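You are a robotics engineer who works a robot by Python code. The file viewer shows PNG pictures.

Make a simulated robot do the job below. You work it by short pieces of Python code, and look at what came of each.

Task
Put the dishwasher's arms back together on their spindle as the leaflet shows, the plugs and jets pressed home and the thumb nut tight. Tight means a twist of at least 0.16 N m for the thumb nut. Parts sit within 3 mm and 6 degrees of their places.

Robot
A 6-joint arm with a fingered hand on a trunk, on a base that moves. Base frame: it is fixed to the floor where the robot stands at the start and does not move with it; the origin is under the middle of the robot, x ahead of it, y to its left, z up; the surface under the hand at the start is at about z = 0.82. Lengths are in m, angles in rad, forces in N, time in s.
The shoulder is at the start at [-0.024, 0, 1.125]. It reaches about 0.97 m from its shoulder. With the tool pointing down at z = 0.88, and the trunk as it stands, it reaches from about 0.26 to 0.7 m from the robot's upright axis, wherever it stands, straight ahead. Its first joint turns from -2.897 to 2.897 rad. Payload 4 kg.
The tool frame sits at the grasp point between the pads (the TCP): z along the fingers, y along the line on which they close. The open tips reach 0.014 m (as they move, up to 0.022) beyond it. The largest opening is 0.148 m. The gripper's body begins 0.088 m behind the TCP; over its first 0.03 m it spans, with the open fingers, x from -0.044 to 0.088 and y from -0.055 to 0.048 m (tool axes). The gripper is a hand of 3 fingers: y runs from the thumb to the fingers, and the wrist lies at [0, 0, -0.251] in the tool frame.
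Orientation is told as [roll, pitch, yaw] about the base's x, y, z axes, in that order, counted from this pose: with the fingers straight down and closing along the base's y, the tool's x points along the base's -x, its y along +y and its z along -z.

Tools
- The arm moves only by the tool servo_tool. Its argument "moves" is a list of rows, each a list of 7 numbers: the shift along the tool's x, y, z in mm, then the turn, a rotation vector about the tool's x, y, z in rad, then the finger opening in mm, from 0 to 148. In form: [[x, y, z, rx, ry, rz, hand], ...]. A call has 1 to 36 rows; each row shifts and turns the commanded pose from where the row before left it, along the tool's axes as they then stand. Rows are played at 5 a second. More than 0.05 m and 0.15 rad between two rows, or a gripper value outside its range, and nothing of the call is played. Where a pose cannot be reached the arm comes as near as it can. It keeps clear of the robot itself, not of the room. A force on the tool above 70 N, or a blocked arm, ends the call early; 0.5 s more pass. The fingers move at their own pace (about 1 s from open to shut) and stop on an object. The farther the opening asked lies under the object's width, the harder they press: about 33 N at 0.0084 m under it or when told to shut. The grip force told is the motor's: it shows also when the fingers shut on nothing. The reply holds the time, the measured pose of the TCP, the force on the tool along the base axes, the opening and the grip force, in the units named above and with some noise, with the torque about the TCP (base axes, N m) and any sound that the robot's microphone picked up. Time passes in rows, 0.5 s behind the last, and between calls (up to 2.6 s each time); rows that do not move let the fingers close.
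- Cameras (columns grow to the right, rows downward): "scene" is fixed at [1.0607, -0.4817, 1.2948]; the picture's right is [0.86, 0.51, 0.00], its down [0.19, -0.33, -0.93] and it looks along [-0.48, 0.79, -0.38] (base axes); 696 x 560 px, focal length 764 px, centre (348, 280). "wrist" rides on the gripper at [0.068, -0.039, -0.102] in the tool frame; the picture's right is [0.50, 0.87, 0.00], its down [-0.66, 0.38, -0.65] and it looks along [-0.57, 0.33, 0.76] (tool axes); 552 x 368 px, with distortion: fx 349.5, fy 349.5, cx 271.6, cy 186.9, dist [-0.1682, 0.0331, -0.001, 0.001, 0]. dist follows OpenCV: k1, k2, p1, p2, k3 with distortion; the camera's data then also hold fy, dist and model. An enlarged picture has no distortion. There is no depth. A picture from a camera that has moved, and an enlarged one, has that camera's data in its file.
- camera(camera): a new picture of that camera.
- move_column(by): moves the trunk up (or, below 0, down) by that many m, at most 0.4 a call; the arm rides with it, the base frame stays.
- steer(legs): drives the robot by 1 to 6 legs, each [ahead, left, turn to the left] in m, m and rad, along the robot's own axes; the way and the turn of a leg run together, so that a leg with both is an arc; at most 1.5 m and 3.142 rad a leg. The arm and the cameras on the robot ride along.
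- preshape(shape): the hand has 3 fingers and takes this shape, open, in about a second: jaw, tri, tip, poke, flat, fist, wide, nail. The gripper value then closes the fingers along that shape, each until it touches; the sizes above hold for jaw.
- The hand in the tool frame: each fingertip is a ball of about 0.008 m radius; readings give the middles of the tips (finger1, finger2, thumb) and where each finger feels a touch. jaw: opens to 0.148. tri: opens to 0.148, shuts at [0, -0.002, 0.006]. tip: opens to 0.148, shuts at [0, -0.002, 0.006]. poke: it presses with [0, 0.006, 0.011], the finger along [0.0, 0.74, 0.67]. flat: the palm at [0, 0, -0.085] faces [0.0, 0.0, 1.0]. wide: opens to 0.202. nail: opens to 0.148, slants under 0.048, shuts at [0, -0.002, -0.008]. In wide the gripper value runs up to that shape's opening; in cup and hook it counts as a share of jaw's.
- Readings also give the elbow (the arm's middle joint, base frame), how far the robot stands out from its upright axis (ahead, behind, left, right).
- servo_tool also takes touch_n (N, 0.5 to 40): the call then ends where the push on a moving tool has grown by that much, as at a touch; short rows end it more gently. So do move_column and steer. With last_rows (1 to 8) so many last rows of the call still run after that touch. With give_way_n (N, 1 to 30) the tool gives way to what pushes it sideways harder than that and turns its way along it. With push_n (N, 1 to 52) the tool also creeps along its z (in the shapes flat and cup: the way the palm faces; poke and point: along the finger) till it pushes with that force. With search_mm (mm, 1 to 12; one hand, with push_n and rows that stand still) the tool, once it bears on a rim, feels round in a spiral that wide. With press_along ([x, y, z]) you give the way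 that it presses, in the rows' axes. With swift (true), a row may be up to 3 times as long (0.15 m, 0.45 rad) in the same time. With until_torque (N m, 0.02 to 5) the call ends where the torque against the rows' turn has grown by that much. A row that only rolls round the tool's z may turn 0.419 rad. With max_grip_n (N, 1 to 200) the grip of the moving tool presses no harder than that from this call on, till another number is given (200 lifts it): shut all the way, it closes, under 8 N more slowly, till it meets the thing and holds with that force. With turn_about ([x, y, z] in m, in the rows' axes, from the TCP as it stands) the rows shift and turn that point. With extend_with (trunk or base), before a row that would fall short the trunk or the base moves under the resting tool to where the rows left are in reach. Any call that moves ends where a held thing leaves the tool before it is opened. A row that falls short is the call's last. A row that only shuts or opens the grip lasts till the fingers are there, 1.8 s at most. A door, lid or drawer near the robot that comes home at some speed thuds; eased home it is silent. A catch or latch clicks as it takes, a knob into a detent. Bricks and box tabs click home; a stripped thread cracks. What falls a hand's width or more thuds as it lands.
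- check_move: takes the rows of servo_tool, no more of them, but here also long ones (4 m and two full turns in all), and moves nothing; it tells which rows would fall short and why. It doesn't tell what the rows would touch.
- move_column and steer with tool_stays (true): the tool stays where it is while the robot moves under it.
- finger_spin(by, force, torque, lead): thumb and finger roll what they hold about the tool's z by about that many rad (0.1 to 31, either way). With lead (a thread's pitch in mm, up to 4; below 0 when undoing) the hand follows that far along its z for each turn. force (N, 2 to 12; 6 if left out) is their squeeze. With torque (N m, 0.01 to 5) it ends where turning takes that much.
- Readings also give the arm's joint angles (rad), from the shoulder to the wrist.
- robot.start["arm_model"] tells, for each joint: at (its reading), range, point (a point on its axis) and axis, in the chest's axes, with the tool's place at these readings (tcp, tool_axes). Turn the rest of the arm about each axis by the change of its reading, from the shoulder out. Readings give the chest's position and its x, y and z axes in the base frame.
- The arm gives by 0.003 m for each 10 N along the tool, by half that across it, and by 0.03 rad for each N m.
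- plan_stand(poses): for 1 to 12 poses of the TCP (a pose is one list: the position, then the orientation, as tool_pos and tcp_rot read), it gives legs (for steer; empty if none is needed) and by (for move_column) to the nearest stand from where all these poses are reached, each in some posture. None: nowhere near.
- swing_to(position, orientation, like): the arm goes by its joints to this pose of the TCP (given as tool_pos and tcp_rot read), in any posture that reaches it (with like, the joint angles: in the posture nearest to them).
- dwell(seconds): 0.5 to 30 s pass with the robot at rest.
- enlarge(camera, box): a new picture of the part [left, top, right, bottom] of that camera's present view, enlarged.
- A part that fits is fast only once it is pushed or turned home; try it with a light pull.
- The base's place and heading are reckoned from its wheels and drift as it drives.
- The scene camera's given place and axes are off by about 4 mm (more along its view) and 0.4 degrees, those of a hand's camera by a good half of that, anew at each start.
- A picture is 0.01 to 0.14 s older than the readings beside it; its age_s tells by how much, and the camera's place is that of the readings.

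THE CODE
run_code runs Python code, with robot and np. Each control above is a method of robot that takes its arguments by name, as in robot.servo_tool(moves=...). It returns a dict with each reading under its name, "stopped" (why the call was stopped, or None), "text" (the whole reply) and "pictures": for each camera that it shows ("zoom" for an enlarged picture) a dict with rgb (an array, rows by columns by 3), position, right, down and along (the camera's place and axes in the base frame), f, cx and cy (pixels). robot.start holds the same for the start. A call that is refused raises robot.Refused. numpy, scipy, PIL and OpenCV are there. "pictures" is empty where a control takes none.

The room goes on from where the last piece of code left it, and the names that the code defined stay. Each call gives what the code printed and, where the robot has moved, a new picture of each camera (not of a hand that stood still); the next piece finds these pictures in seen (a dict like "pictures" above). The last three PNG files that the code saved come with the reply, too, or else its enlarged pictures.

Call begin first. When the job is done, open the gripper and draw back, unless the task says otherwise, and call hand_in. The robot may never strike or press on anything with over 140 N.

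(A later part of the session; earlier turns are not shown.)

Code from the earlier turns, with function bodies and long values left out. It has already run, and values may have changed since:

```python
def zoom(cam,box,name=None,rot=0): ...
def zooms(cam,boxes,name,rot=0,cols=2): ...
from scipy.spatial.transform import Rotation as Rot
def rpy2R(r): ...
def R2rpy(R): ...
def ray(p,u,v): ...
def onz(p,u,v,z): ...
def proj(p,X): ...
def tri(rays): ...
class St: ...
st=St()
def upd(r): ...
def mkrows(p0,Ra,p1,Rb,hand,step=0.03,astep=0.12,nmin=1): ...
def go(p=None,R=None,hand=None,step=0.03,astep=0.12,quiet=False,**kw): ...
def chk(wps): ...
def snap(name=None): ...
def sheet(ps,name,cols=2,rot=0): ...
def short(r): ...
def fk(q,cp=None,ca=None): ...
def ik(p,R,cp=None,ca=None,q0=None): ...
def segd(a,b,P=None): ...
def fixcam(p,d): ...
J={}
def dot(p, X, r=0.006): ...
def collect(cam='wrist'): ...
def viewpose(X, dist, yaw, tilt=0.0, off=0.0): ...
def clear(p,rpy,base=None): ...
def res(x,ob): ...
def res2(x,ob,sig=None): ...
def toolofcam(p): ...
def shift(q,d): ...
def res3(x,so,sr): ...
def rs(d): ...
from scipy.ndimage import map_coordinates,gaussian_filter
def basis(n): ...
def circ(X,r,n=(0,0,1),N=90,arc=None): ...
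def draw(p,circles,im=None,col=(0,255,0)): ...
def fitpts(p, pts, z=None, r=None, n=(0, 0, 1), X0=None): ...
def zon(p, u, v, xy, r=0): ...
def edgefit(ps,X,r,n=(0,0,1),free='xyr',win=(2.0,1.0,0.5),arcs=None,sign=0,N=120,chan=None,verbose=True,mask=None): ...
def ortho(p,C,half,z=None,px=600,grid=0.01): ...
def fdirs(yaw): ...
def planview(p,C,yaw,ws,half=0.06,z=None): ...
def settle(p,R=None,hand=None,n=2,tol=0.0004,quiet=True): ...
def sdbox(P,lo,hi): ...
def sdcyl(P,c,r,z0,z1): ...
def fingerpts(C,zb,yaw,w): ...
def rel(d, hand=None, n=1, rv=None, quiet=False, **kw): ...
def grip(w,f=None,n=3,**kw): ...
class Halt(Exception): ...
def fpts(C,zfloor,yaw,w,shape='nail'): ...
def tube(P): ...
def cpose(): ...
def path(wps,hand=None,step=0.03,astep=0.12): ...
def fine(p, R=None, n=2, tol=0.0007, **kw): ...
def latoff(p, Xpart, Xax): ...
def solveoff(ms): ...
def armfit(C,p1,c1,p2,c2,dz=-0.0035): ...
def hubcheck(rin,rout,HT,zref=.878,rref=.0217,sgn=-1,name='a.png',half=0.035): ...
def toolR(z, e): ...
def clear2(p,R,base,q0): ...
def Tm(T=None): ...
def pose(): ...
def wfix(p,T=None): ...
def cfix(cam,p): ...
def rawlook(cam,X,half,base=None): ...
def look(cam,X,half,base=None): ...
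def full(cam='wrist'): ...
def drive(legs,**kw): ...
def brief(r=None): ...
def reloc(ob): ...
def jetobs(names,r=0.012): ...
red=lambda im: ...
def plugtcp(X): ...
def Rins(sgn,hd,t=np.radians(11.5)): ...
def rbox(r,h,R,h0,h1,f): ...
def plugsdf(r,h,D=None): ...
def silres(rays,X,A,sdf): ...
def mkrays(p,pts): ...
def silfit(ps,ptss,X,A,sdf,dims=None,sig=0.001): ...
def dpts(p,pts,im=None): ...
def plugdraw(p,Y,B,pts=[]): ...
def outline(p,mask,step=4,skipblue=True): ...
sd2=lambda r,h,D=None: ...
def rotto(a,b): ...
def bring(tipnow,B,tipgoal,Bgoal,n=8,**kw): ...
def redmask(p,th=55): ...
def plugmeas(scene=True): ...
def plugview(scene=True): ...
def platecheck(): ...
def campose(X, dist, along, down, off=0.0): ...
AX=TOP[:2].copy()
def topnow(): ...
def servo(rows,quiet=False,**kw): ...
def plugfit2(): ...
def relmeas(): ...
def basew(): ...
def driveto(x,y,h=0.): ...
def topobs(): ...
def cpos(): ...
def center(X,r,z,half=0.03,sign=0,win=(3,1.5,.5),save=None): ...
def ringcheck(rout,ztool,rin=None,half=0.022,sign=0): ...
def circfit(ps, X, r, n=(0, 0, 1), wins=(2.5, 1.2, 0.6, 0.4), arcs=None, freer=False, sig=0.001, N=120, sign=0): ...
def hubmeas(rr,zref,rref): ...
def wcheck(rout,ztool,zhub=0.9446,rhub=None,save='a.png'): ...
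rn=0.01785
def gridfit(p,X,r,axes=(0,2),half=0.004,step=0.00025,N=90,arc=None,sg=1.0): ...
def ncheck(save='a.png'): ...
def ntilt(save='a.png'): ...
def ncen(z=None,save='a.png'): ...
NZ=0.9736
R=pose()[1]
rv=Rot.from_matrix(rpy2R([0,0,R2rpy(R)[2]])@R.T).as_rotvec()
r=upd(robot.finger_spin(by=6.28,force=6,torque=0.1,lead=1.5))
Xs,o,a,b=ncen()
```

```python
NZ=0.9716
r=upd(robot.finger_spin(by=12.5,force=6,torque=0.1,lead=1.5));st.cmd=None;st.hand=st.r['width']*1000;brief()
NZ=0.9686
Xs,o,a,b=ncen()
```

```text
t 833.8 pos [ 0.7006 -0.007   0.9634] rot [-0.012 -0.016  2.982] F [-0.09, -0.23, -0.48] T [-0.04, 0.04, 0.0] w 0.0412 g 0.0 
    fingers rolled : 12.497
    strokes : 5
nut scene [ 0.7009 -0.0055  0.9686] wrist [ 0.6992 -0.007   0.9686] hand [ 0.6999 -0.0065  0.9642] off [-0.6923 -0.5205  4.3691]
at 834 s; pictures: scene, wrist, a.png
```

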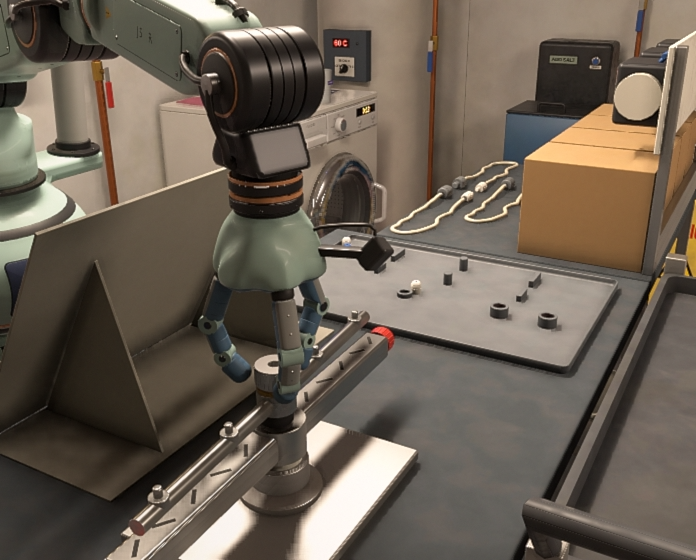

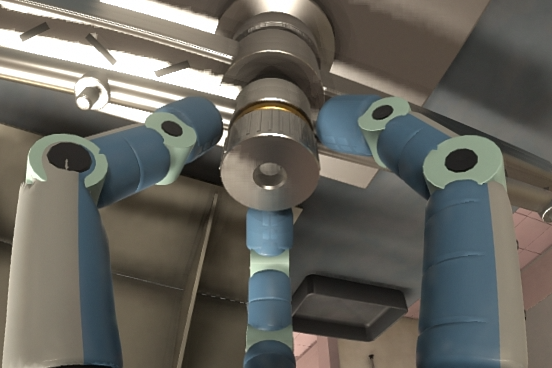

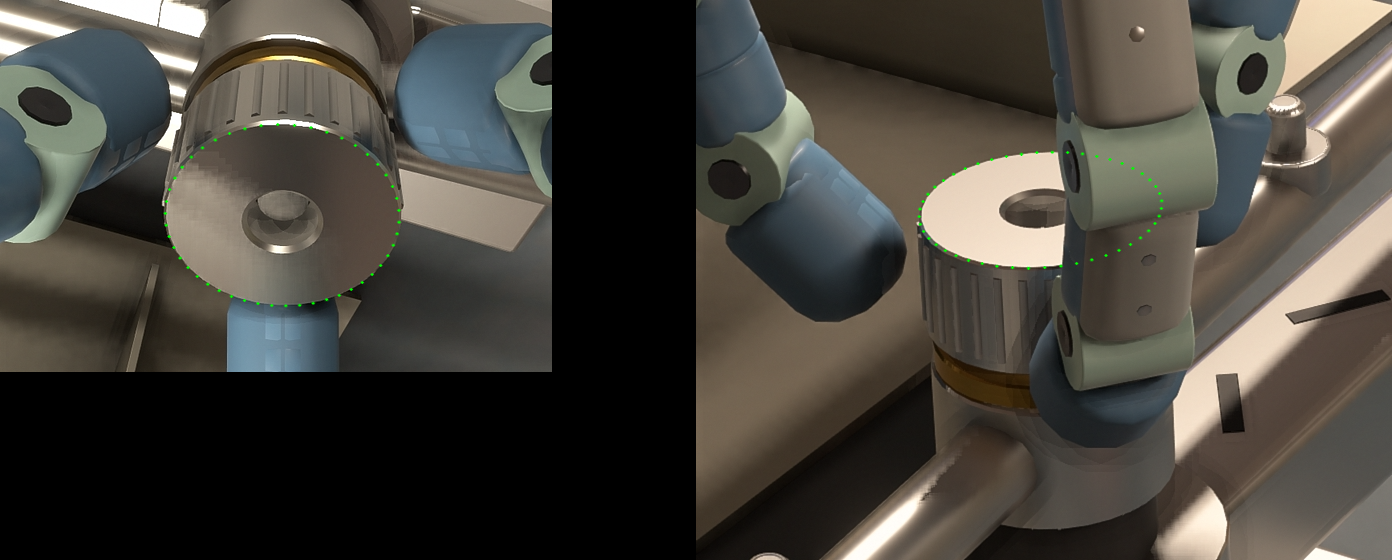

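```python
R=pose()[1];rv=Rot.from_matrix(rpy2R([0,0,R2rpy(R)[2]])@R.T).as_rotvec()
grip(46,n=2)
rel([o[0],o[1],0.002],n=3,rv=rv)
Xs,o,a,b=ncen(save=None)
if np.linalg.norm(o[:2])>0.0008:
    rel([o[0]*.8,o[1]*.8,0],n=2);Xs,o,a,b=ncen(save=None)
r=upd(robot.finger_spin(by=10,force=6,torque=0.1,lead=1.5));st.cmd=None;st.hand=st.r['width']*1000;brief()
NZ=0.967
Xs,o,a,b=ncen()
```

```text
t 834.6 pos [ 0.7006 -0.007   0.9634] rot [-0.012 -0.016  2.982] F [0.17, 0.35, 0.23] T [-0.01, 0.06, 0.0] w 0.0458 g 0.0 
t 835.5 pos [ 0.6985 -0.0066  0.9675] rot [ 0.004 -0.003  2.981] F [0.1, -0.4, 0.1] T [-0.03, 0.0, 0.0] w 0.0458 g 0.2 
nut scene [ 0.7009 -0.0055  0.9686] wrist [ 0.6999 -0.0083  0.9686] hand [ 0.6994 -0.0073  0.9672] off [ 0.5226 -1.0124  1.4468]
t 836.1 pos [ 0.699  -0.0082  0.9662] rot [ 0.004 -0.003  2.981] F [-0.3, 0.1, -1.1] T [0.0, -0.03, 0.04] w 0.0458 g 0.0 
nut scene [ 0.7012 -0.0055  0.9686] wrist [ 0.6987 -0.0073  0.9686] hand [ 0.6987 -0.0075  0.9666] off [0.0223 0.2529 2.0468]
t 870.5 pos [ 0.7002 -0.006   0.9635] rot [-0.005 -0.01  -1.516] F [0.01, 0.13, 0.25] T [0.03, 0.03, -0.01] w 0.0418 g 0.1 STOP the twist at the wrist rose to the torque asked for
    fingers rolled : 5.428
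    strokes : 4
nut scene [ 0.7009 -0.0055  0.9672] wrist [ 0.7007 -0.007   0.9672] hand [ 0.6991 -0.0069  0.9632] off [ 1.5613 -0.1728  4.0531]
at 870 s; pictures: scene, wrist, a.png
```

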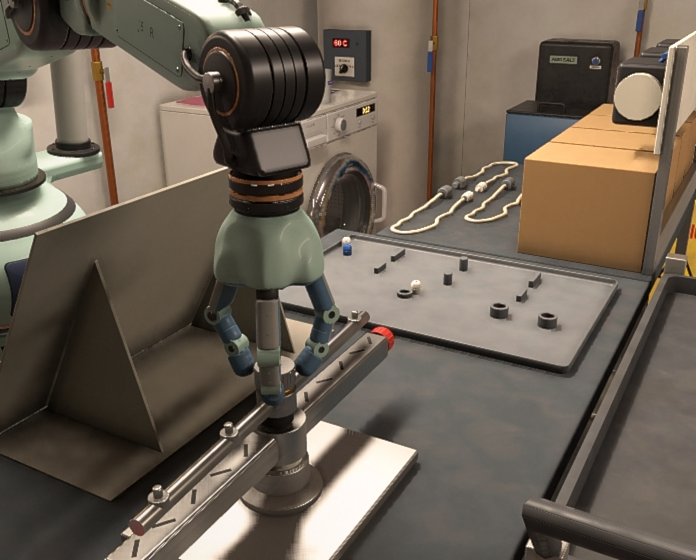

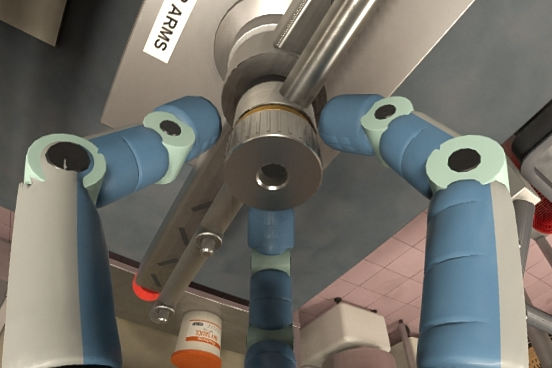

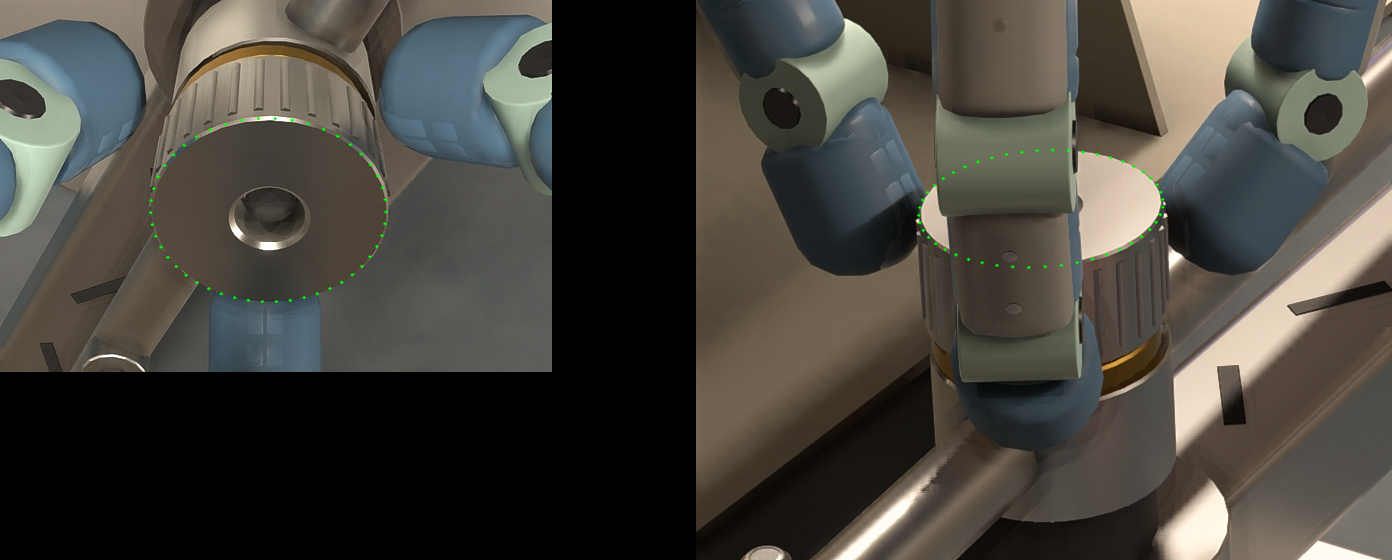

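```python
NZ=0.9672
grip(48,n=2)
R=pose()[1];rv=Rot.from_matrix(rpy2R([0,0,R2rpy(R)[2]])@R.T).as_rotvec()
rel([o[0],o[1],0.002],n=3,rv=rv)
servo([[0,0,0,0,0,-0.25,48]]*5)
Xs,o,a,b=ncen(save=None)
for k in range(2):
    if np.linalg.norm(o[:2])>0.0008:
        rel([o[0]*.8,o[1]*.8,0],n=2);Xs,o,a,b=ncen(save=None)
def tq(n=5):
    T=[];F=[]
    for i in range(n):
        r=upd(robot.dwell(seconds=0.5));T.append(r['wrist_torque']);F.append(r['mean force'])
        if 'heard' in r: print(r['heard'])
    T=np.array(T);print('torque',T.mean(0).round(3),'Tz',T[:,2],'F',np.mean(F,0).round(1),'yaw',R2rpy(pose()[1]).round(3));return T.mean(0)[2]
t0=tq(8)
grip(0,8,n=5);grip(0,20,n=3)
t1=tq()
Xs,o,a0,b0=ncen()
```

```text
t 871.2 pos [ 0.7002 -0.006   0.9636] rot [-0.005 -0.01  -1.516] F [0.02, -0.04, -0.16] T [0.0, 0.01, -0.04] w 0.0467 g 0.0 
t 872.3 pos [ 0.701  -0.0064  0.9653] rot [-0.002  0.002 -1.518] F [-0.3, -0.1, 0.6] T [-0.01, 0.04, 0.0] w 0.0468 g 0.0 
t 873.7 pos [ 0.6996 -0.0071  0.966 ] rot [ 0.     0.002 -0.268] F [-0.1, -0.4, -0.3] T [0.0, -0.01, -0.01] w 0.0468 g 0.0 
nut scene [ 0.7012 -0.0055  0.9674] wrist [ 0.7027 -0.006   0.9674] hand [ 0.7014 -0.0078  0.9662] off [1.2956 1.758  1.2884]
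t 874.3 pos [ 0.6999 -0.0064  0.9661] rot [ 0.     0.002 -0.27 ] F [0.1, 0.6, 0.1] T [-0.04, 0.02, -0.02] w 0.0468 g 0.0 
nut scene [ 0.7012 -0.0055  0.9674] wrist [ 0.7019 -0.0065  0.9674] hand [ 0.7015 -0.0068  0.9668] off [0.4119 0.289  0.612 ]
torque [-0.008  0.005  0.002] Tz [ 0.02 -0.01 -0.02  0.   -0.01 -0.01  0.03  0.02] F [0.  0.1 0. ] yaw [ 0.     0.002 -0.27 ]
t 879.9 pos [ 0.7    -0.0065  0.9656] rot [ 0.     0.002 -0.27 ] F [-0.11, -0.13, 0.36] T [-0.03, -0.05, 0.03] w 0.0334 g 5.6 
    touch : [[0.0158, 0.0097, 0.0077], [-0.0148, 0.0093, 0.0064], [0.0012, -0.0175, 0.0047]]
t 881.2 pos [ 0.7011 -0.0068  0.9663] rot [ 0.     0.004 -0.27 ] F [0.35, -0.22, -0.16] T [0.01, 0.01, 0.04] w 0.0328 g 13.7 
    touch : [[0.0168, 0.0087, 0.0051], [-0.014, 0.0077, 0.0045], [0.0011, -0.0189, 0.0047]]
torque [-0.014  0.018  0.014] Tz [-0.01  0.    0.03  0.02  0.03] F [-0.9  0.5  0.2] yaw [ 0.     0.002 -0.27 ]
nut scene [ 0.7009 -0.0055  0.9674] wrist [ 0.7027 -0.0063  0.9674] hand [ 0.7029 -0.0066  0.9667] off [-0.165   0.3072  0.7081]
at 884 s; pictures: scene, wrist, a.png
```

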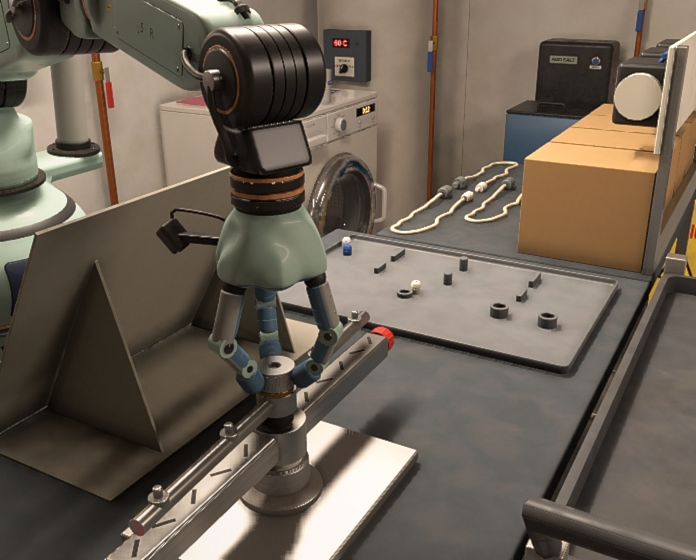

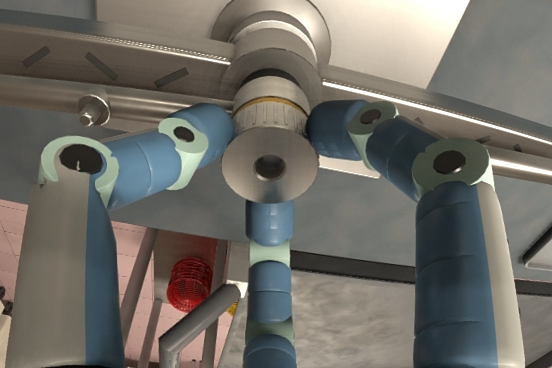

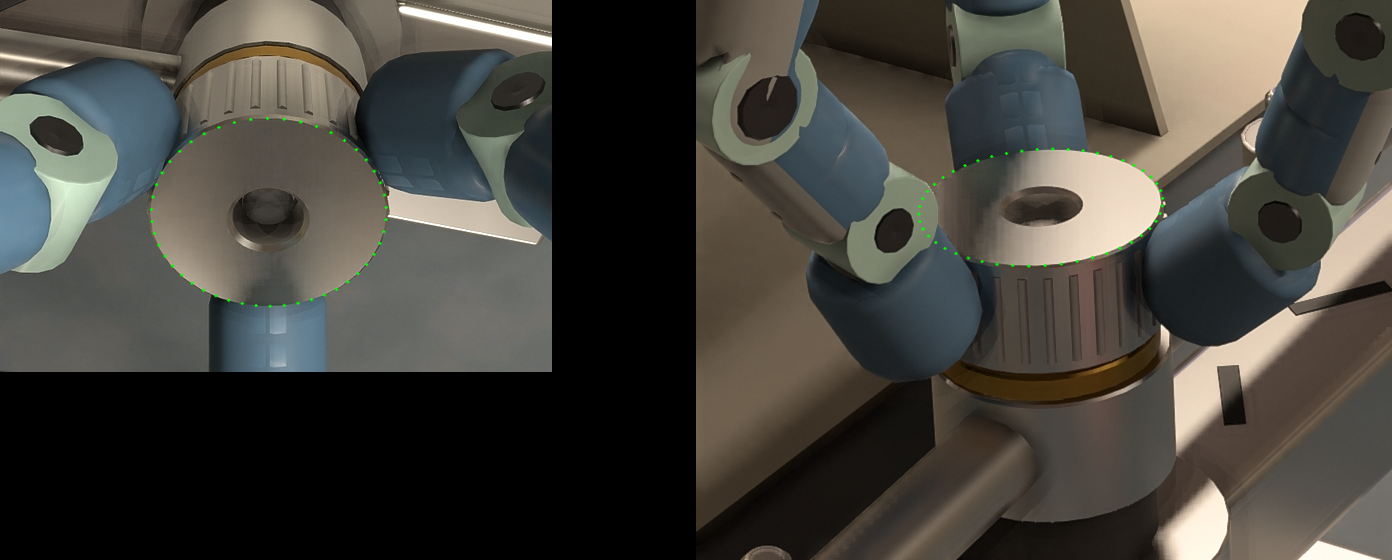

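```python
ims=[b0]
for i in range(14):
    servo([[0,0,0,0,0,0.05,0]],quiet=True)
    t=tq(4)
    if i%2==1: ims.append(look('scene',[AX[0],AX[1],NZ-0.012],0.022))
    if t>0.235: break
brief()
ims.append(look('scene',[AX[0],AX[1],NZ-0.012],0.022))
sheet([ims[0],ims[len(ims)//2],ims[-2],ims[-1]],'a.png',2)
```

```text
torque [-0.068  0.     0.035] Tz [0.04 0.04 0.02 0.04] F [ 1.2 -1.7  0.1] yaw [-0.002  0.001 -0.311]
torque [-0.053  0.     0.108] Tz [0.11 0.08 0.13 0.11] F [ 0.7 -2.5  0. ] yaw [-0.003  0.003 -0.363]
torque [-0.048  0.03   0.222] Tz [0.18 0.22 0.25 0.24] F [-0.9  0.  -0.1] yaw [-0.002  0.001 -0.412]
torque [-0.028  0.007  0.26 ] Tz [0.27 0.27 0.23 0.27] F [-1.4 -0.2 -0.1] yaw [-0.002 -0.001 -0.454]
t 894.5 pos [ 0.7012 -0.0068  0.9661] rot [-0.002 -0.001 -0.454] F [-1.48, -0.16, 0.01] T [-0.06, -0.01, 0.27] w 0.032 g 19.9 
    touch : [[0.017, 0.0077, 0.0044], [-0.0137, 0.0075, 0.005], [-0.0002, -0.0186, 0.0044]]
at 894 s; pictures: scene, wrist, a.png
```

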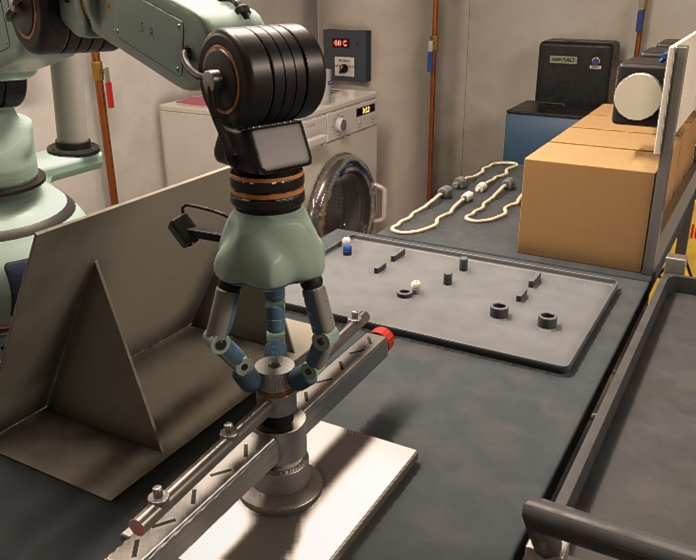

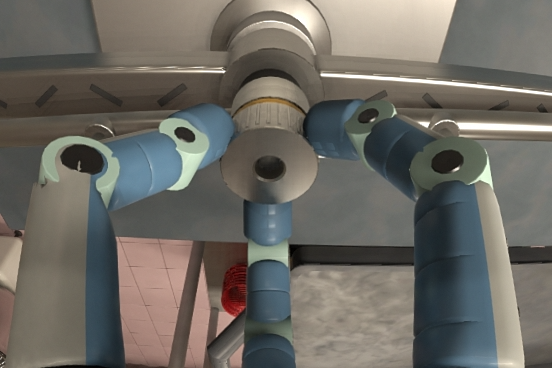

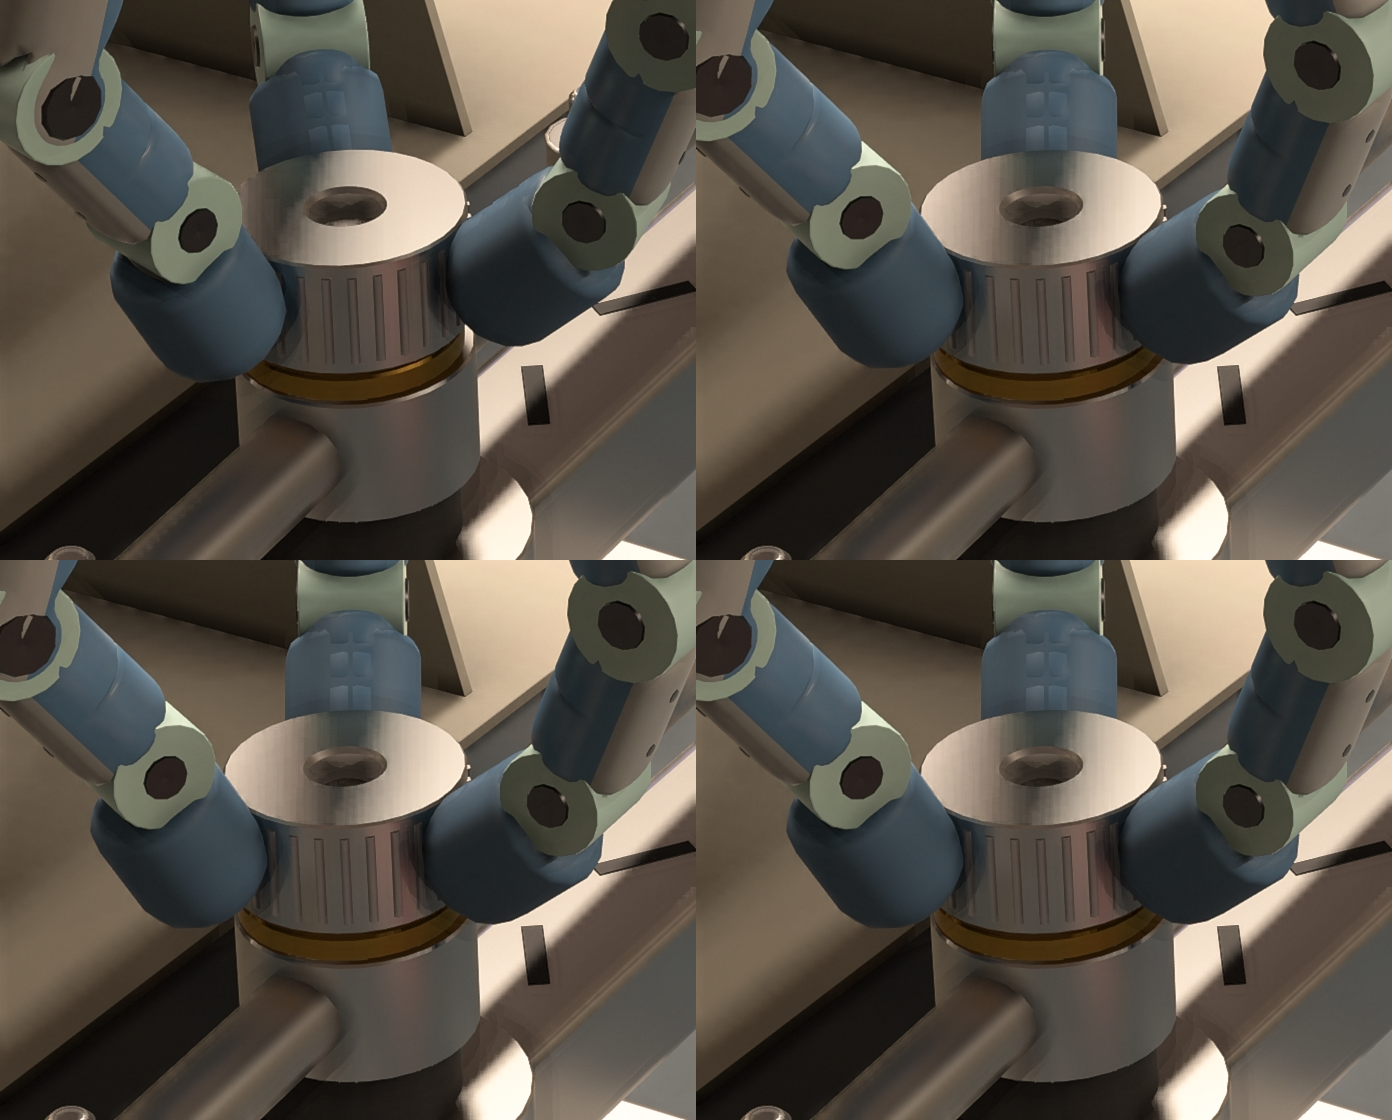

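```python
servo([[0,0,0,0,0,0.025,0]],quiet=True)
t=tq(8)
b1=look('scene',[AX[0],AX[1],NZ-0.012],0.022)
grip(48,n=4)
upd(robot.dwell(seconds=2))
b2=look('scene',[AX[0],AX[1],NZ-0.012],0.022)
rel([0,0,0.05],n=4)
b3=look('scene',[AX[0],AX[1],NZ-0.012],0.022)
sheet([ims[-1],b1,b2,b3],'a.png',2)
for q in (ims[0],ims[-1],b1,b2,b3):
    g=q['rgb'][300:330,300:420].astype(float).mean((0,2));g=g-gaussian_filter(g,6)
    from scipy.signal import find_peaks
    print(find_peaks(-g,prominence=6)[0]+300)
```

```text
torque [-0.034 -0.008  0.277] Tz [0.3  0.3  0.28 0.27 0.25 0.26 0.3  0.26] F [ 0.5 -2.3 -0.1] yaw [-0.003  0.    -0.478]
t 901.2 pos [ 0.7009 -0.0064  0.9658] rot [-0.003 -0.001 -0.491] F [0.19, -0.59, -0.67] T [-0.03, 0.0, -0.02] w 0.0483 g 0.1 
t 904.5 pos [ 0.6998 -0.0057  1.016 ] rot [-0.003 -0.001 -0.491] F [-0.3, -0.1, 0.5] T [0.03, 0.03, -0.04] w 0.0483 g 0.1 
[305 323 331 349 357 375 383 400 407]
[316 324 342 350 368 375 393 417]
[313 321 339 347 365 373 390 415]
[313 321 339 347 365 373 390 398 414]
[321 339 347 365 373 390 398 414]
at 904 s; pictures: scene, wrist, a.png
```

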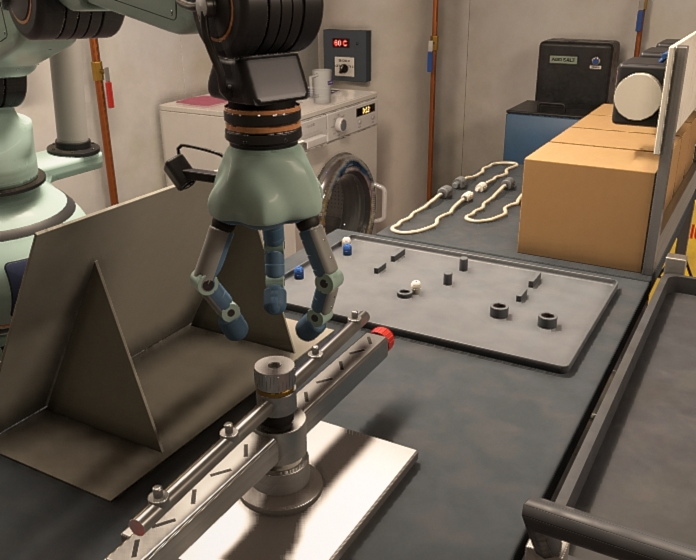

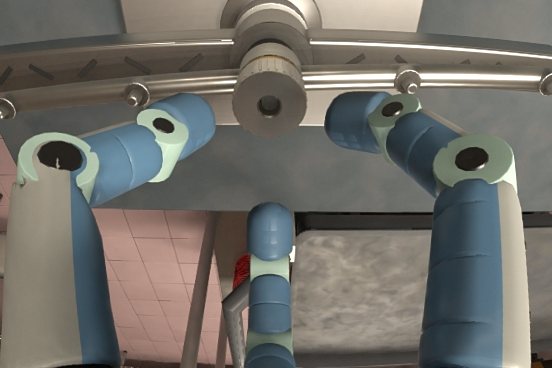

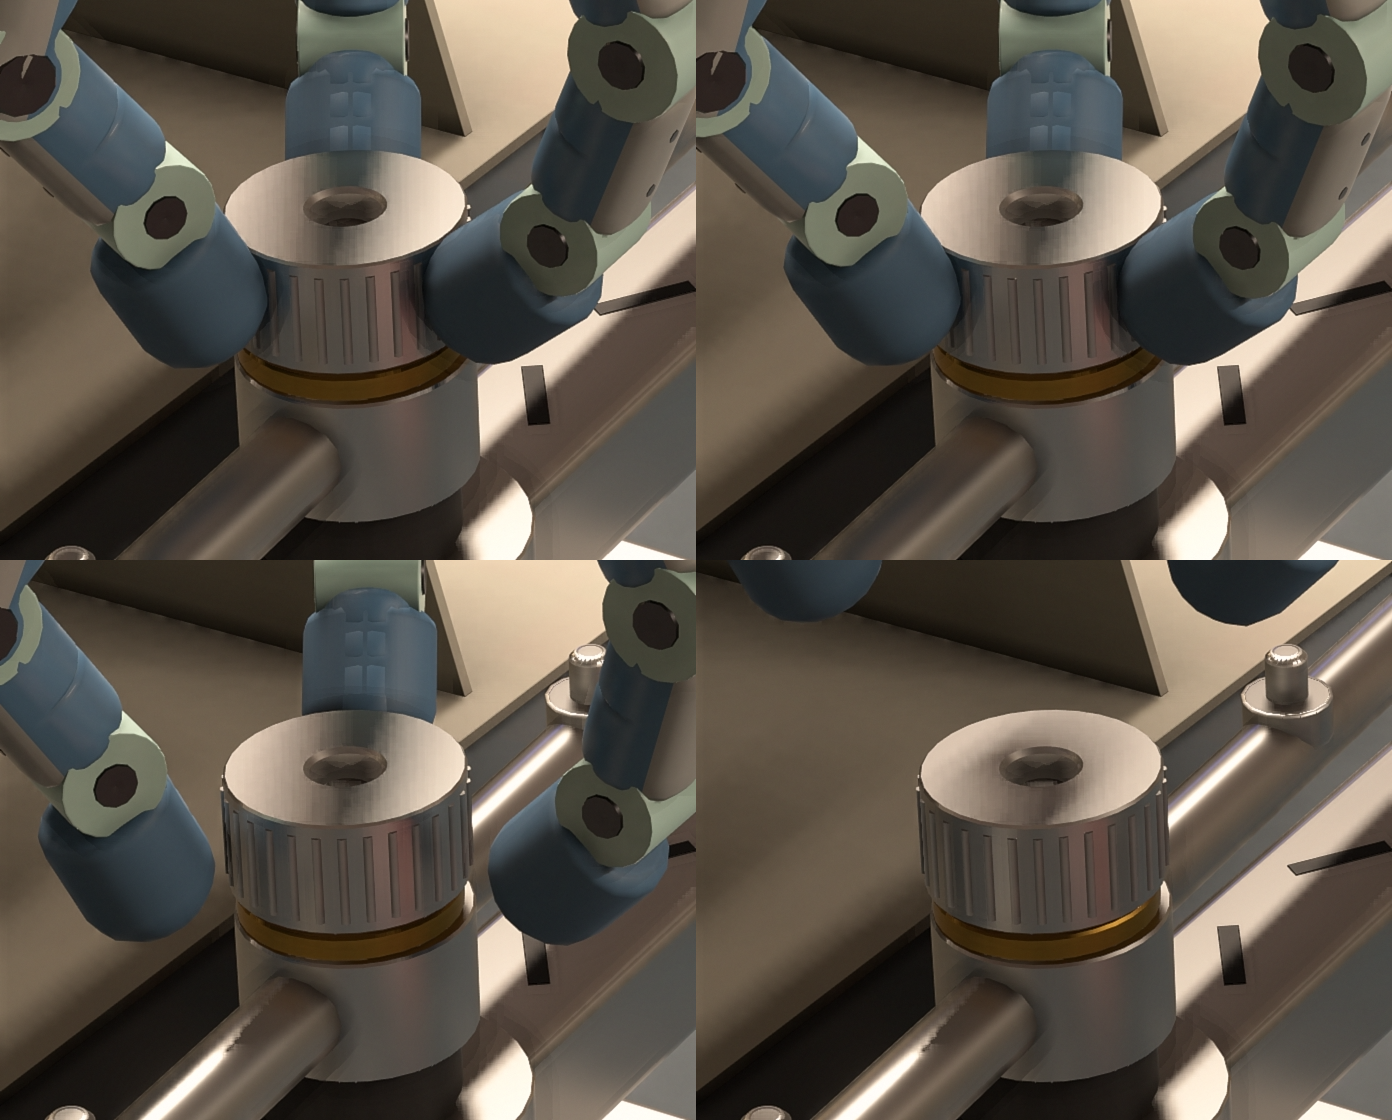

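```python
print(J)
for n in J:
    for yw in (-0.52,0.5):
        clear([J[n][0],J[n][1],0.84],[0,0,yw])
for p_ in ([0.66,0.35,1.0],[0.58,0.45,0.97],[0.5,0.47,0.95]): clear(p_,[0,0,-0.52])
sheet([look('scene',J[n]-[0,0,.008],0.035) for n in J],'a.png',2)
```

```text
{'w1': array([0.5975, 0.5015, 0.845 ]), 'b1': array([0.4064, 0.4623, 0.8449]), 'b2': array([0.4188, 0.5952, 0.8449]), 'w2': array([0.4003, 0.6243, 0.8449])}
[0.5975 0.5015 0.84  ] [ 0.    0.   -0.52] err 0.0000 q [-0.47  1.03  0.    1.2  -0.05  0.83 -0.55] forearm 0.148 hand 0.194 cam 0.189
[0.5975 0.5015 0.84  ] [0.  0.  0.5] err 0.0000 q [-0.47  1.03  0.    1.2  -0.05  0.83 -1.57] forearm 0.148 hand 0.194 cam 0.151
[0.4064 0.4623 0.84  ] [ 0.    0.   -0.52] err 0.0000 q [-0.59  0.71  0.    2.   -0.13  0.36 -0.35] forearm 0.165 hand 0.136 cam 0.167
[0.4064 0.4623 0.84  ] [0.  0.  0.5] err 0.0000 q [-0.59  0.71  0.    2.   -0.13  0.36 -1.37] forearm 0.165 hand 0.136 cam 0.094
[0.4188 0.5952 0.84  ] [ 0.    0.   -0.52] err 0.0000 q [-0.78  0.86  0.    1.64 -0.11  0.58 -0.19] forearm 0.269 hand 0.269 cam 0.282
[0.4188 0.5952 0.84  ] [0.  0.  0.5] err 0.0000 q [-0.78  0.86  0.    1.64 -0.11  0.58 -1.21] forearm 0.269 hand 0.269 cam 0.209
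[0.4003 0.6243 0.84  ] [ 0.    0.   -0.52] err 0.0000 q [-0.84  0.88  0.    1.61 -0.11  0.6  -0.13] forearm 0.298 hand 0.298 cam 0.315
[0.4003 0.6243 0.84  ] [0.  0.  0.5] err 0.0000 q [-0.84  0.88  0.    1.61 -0.11  0.6  -1.15] forearm 0.298 hand 0.298 cam 0.241
[0.66 0.35 1.  ] [ 0.    0.   -0.52] err 0.0000 q [-0.22  0.8   0.    1.14 -0.02  1.11 -0.82] forearm 0.207 hand 0.151 cam 0.076
[0.58 0.45 0.97] [ 0.    0.   -0.52] err 0.0000 q [-0.42  0.72  0.    1.41 -0.04  0.93 -0.61] forearm 0.192 hand 0.140 cam 0.122
[0.5  0.47 0.95] [ 0.    0.   -0.52] err 0.0000 q [-0.51  0.62  0.    1.7  -0.06  0.76 -0.5 ] forearm 0.183 hand 0.142 cam 0.156
at 904 s; pictures: a.png
```

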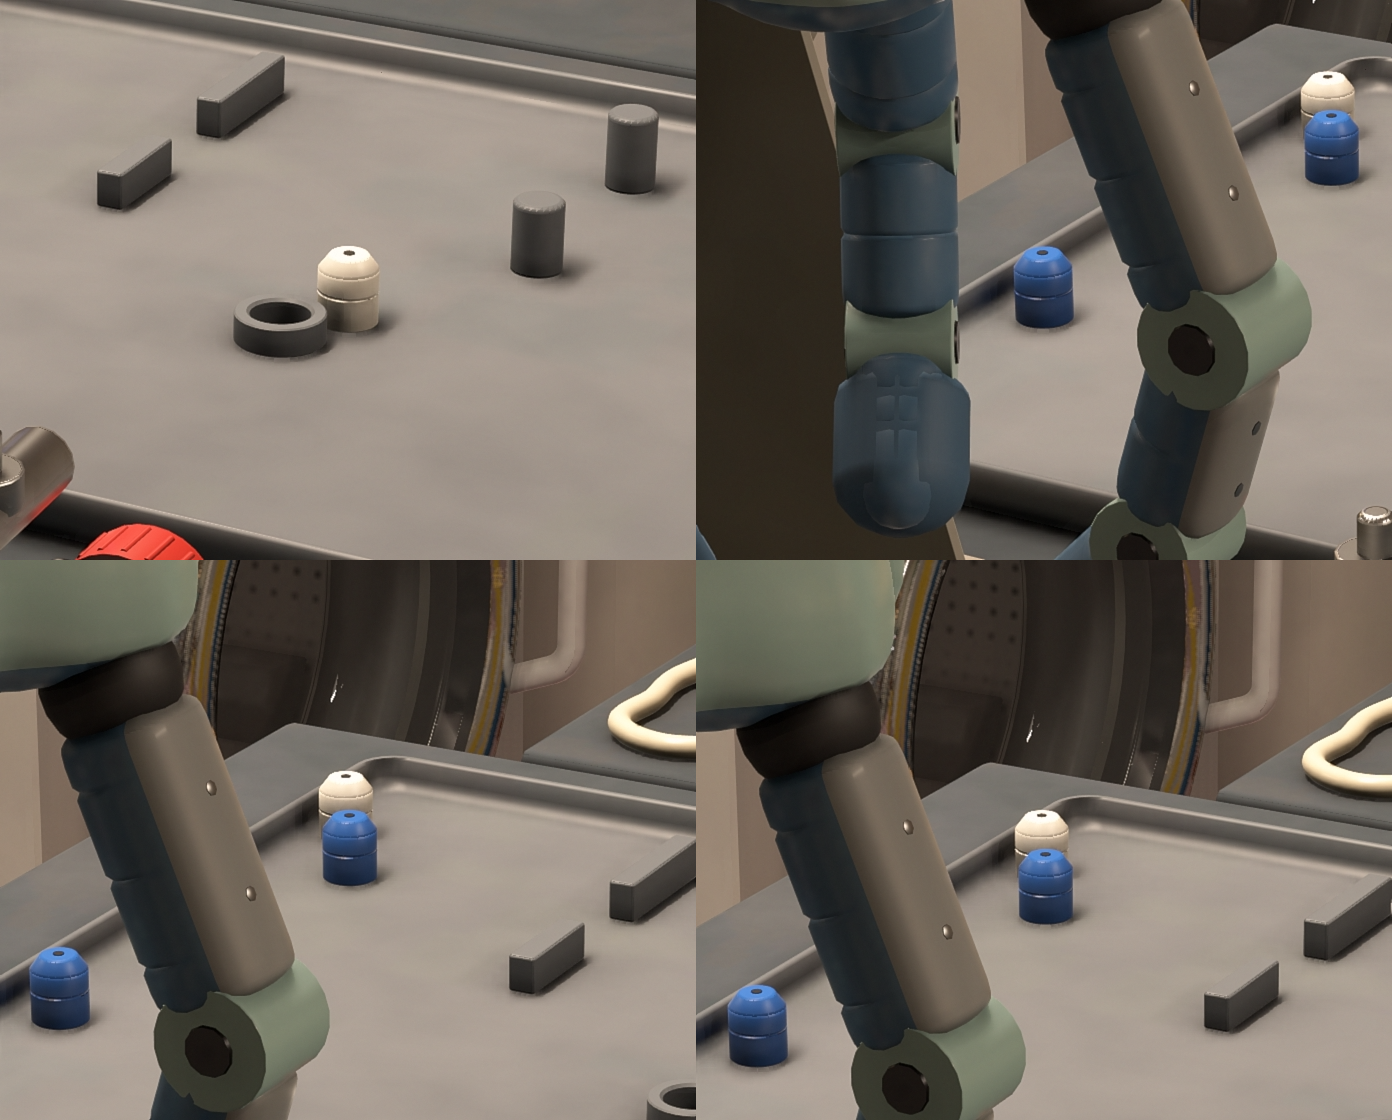

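```python
def nipguess(h,s): return np.array([AX[0]-s*np.sin(h),AX[1]+s*np.cos(h),0.9515])
base=snap()
ps=[]
for s in (0.164,0.075,-0.075,-0.164):
    G=nipguess(0.095,s);a=look('wrist',G,0.014,base);b=look('scene',G-[0,0,.003],0.014)
    ps+=[draw(b,[(G,.0035),(G-[0,0,.0075],.0075)])]
    if a is not None: ps+=[draw(a,[(G,.0035),(G-[0,0,.0075],.0075)])]
sheet(ps,'b.png',4)
servo(path([([0.69,0.3,1.0],[0,0,-0.2]),([0.64,0.46,0.96],[0,0,0.2]),([0.5975,0.5015,0.90],[0,0,0.49])],26,0.04,0.14))
a=look('wrist',J['w1'],0.035)
sheet([a],'a.png',1)
```

```text
t 908.1 pos [0.5985 0.5023 0.8999] rot [-0.001 -0.003  0.495] F [-0.5, 0.7, -0.6] T [0.01, -0.03, 0.0] w 0.0247 g 0.0
at 908 s; pictures: scene, wrist, a.png
```

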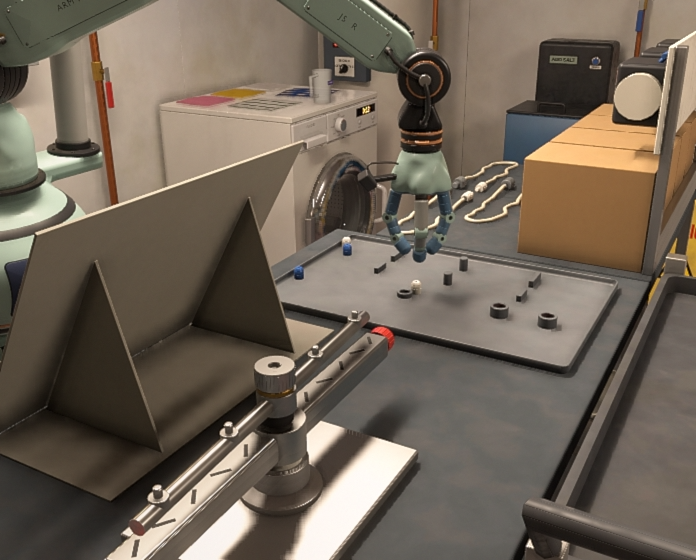

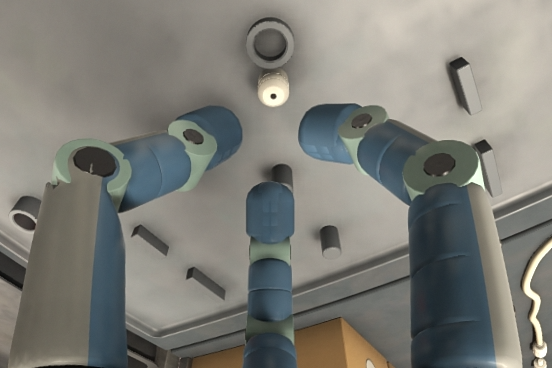

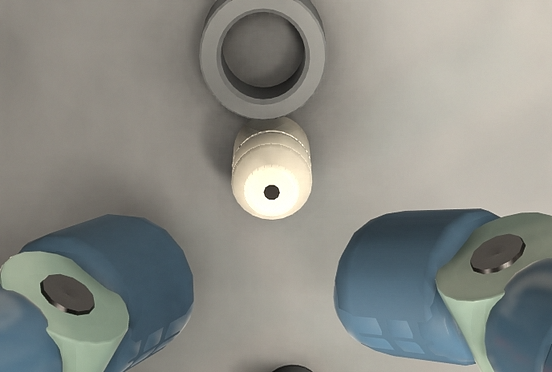

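```python
def jcen(X,save=None,z=0.845):
    base=snap();a=look('wrist',X,0.022,base);c=dot(a,X,0.006)
    Y=onz(a,*c,z);tc,Rc=toolofcam(base);M,t=Tm();tp=M@tc+t
    if save: sheet([draw(a,[(Y,0.0015),(Y-[0,0,.0055],.008),(Y-[0,0,.0205],.008)])],save,1)
    print('jet',Y,'hand',tp,'off',((Y-tp)*1000).round(2));return Y,Y-tp
Y,o=jcen(J['w1'])
rel([o[0],o[1],-0.036],n=4)
Y,o=jcen(Y,'a.png')
sheet(ps[:4],'b.png',2);sheet(ps[4:],'c.png',2)
```

```text
jet [0.598  0.5007 0.845 ] hand [0.6006 0.5017 0.8998] off [ -2.53  -1.   -54.75]
t 909.3 pos [0.5951 0.5026 0.8627] rot [ 0.    -0.002  0.493] F [0.0, -0.3, 0.8] T [-0.01, 0.0, -0.01] w 0.0247 g 0.0 
jet [0.5963 0.5005 0.845 ] hand [0.5954 0.5016 0.8635] off [  0.96  -1.1  -18.54]
at 909 s; pictures: scene, wrist, a.png, b.png, c.png
```

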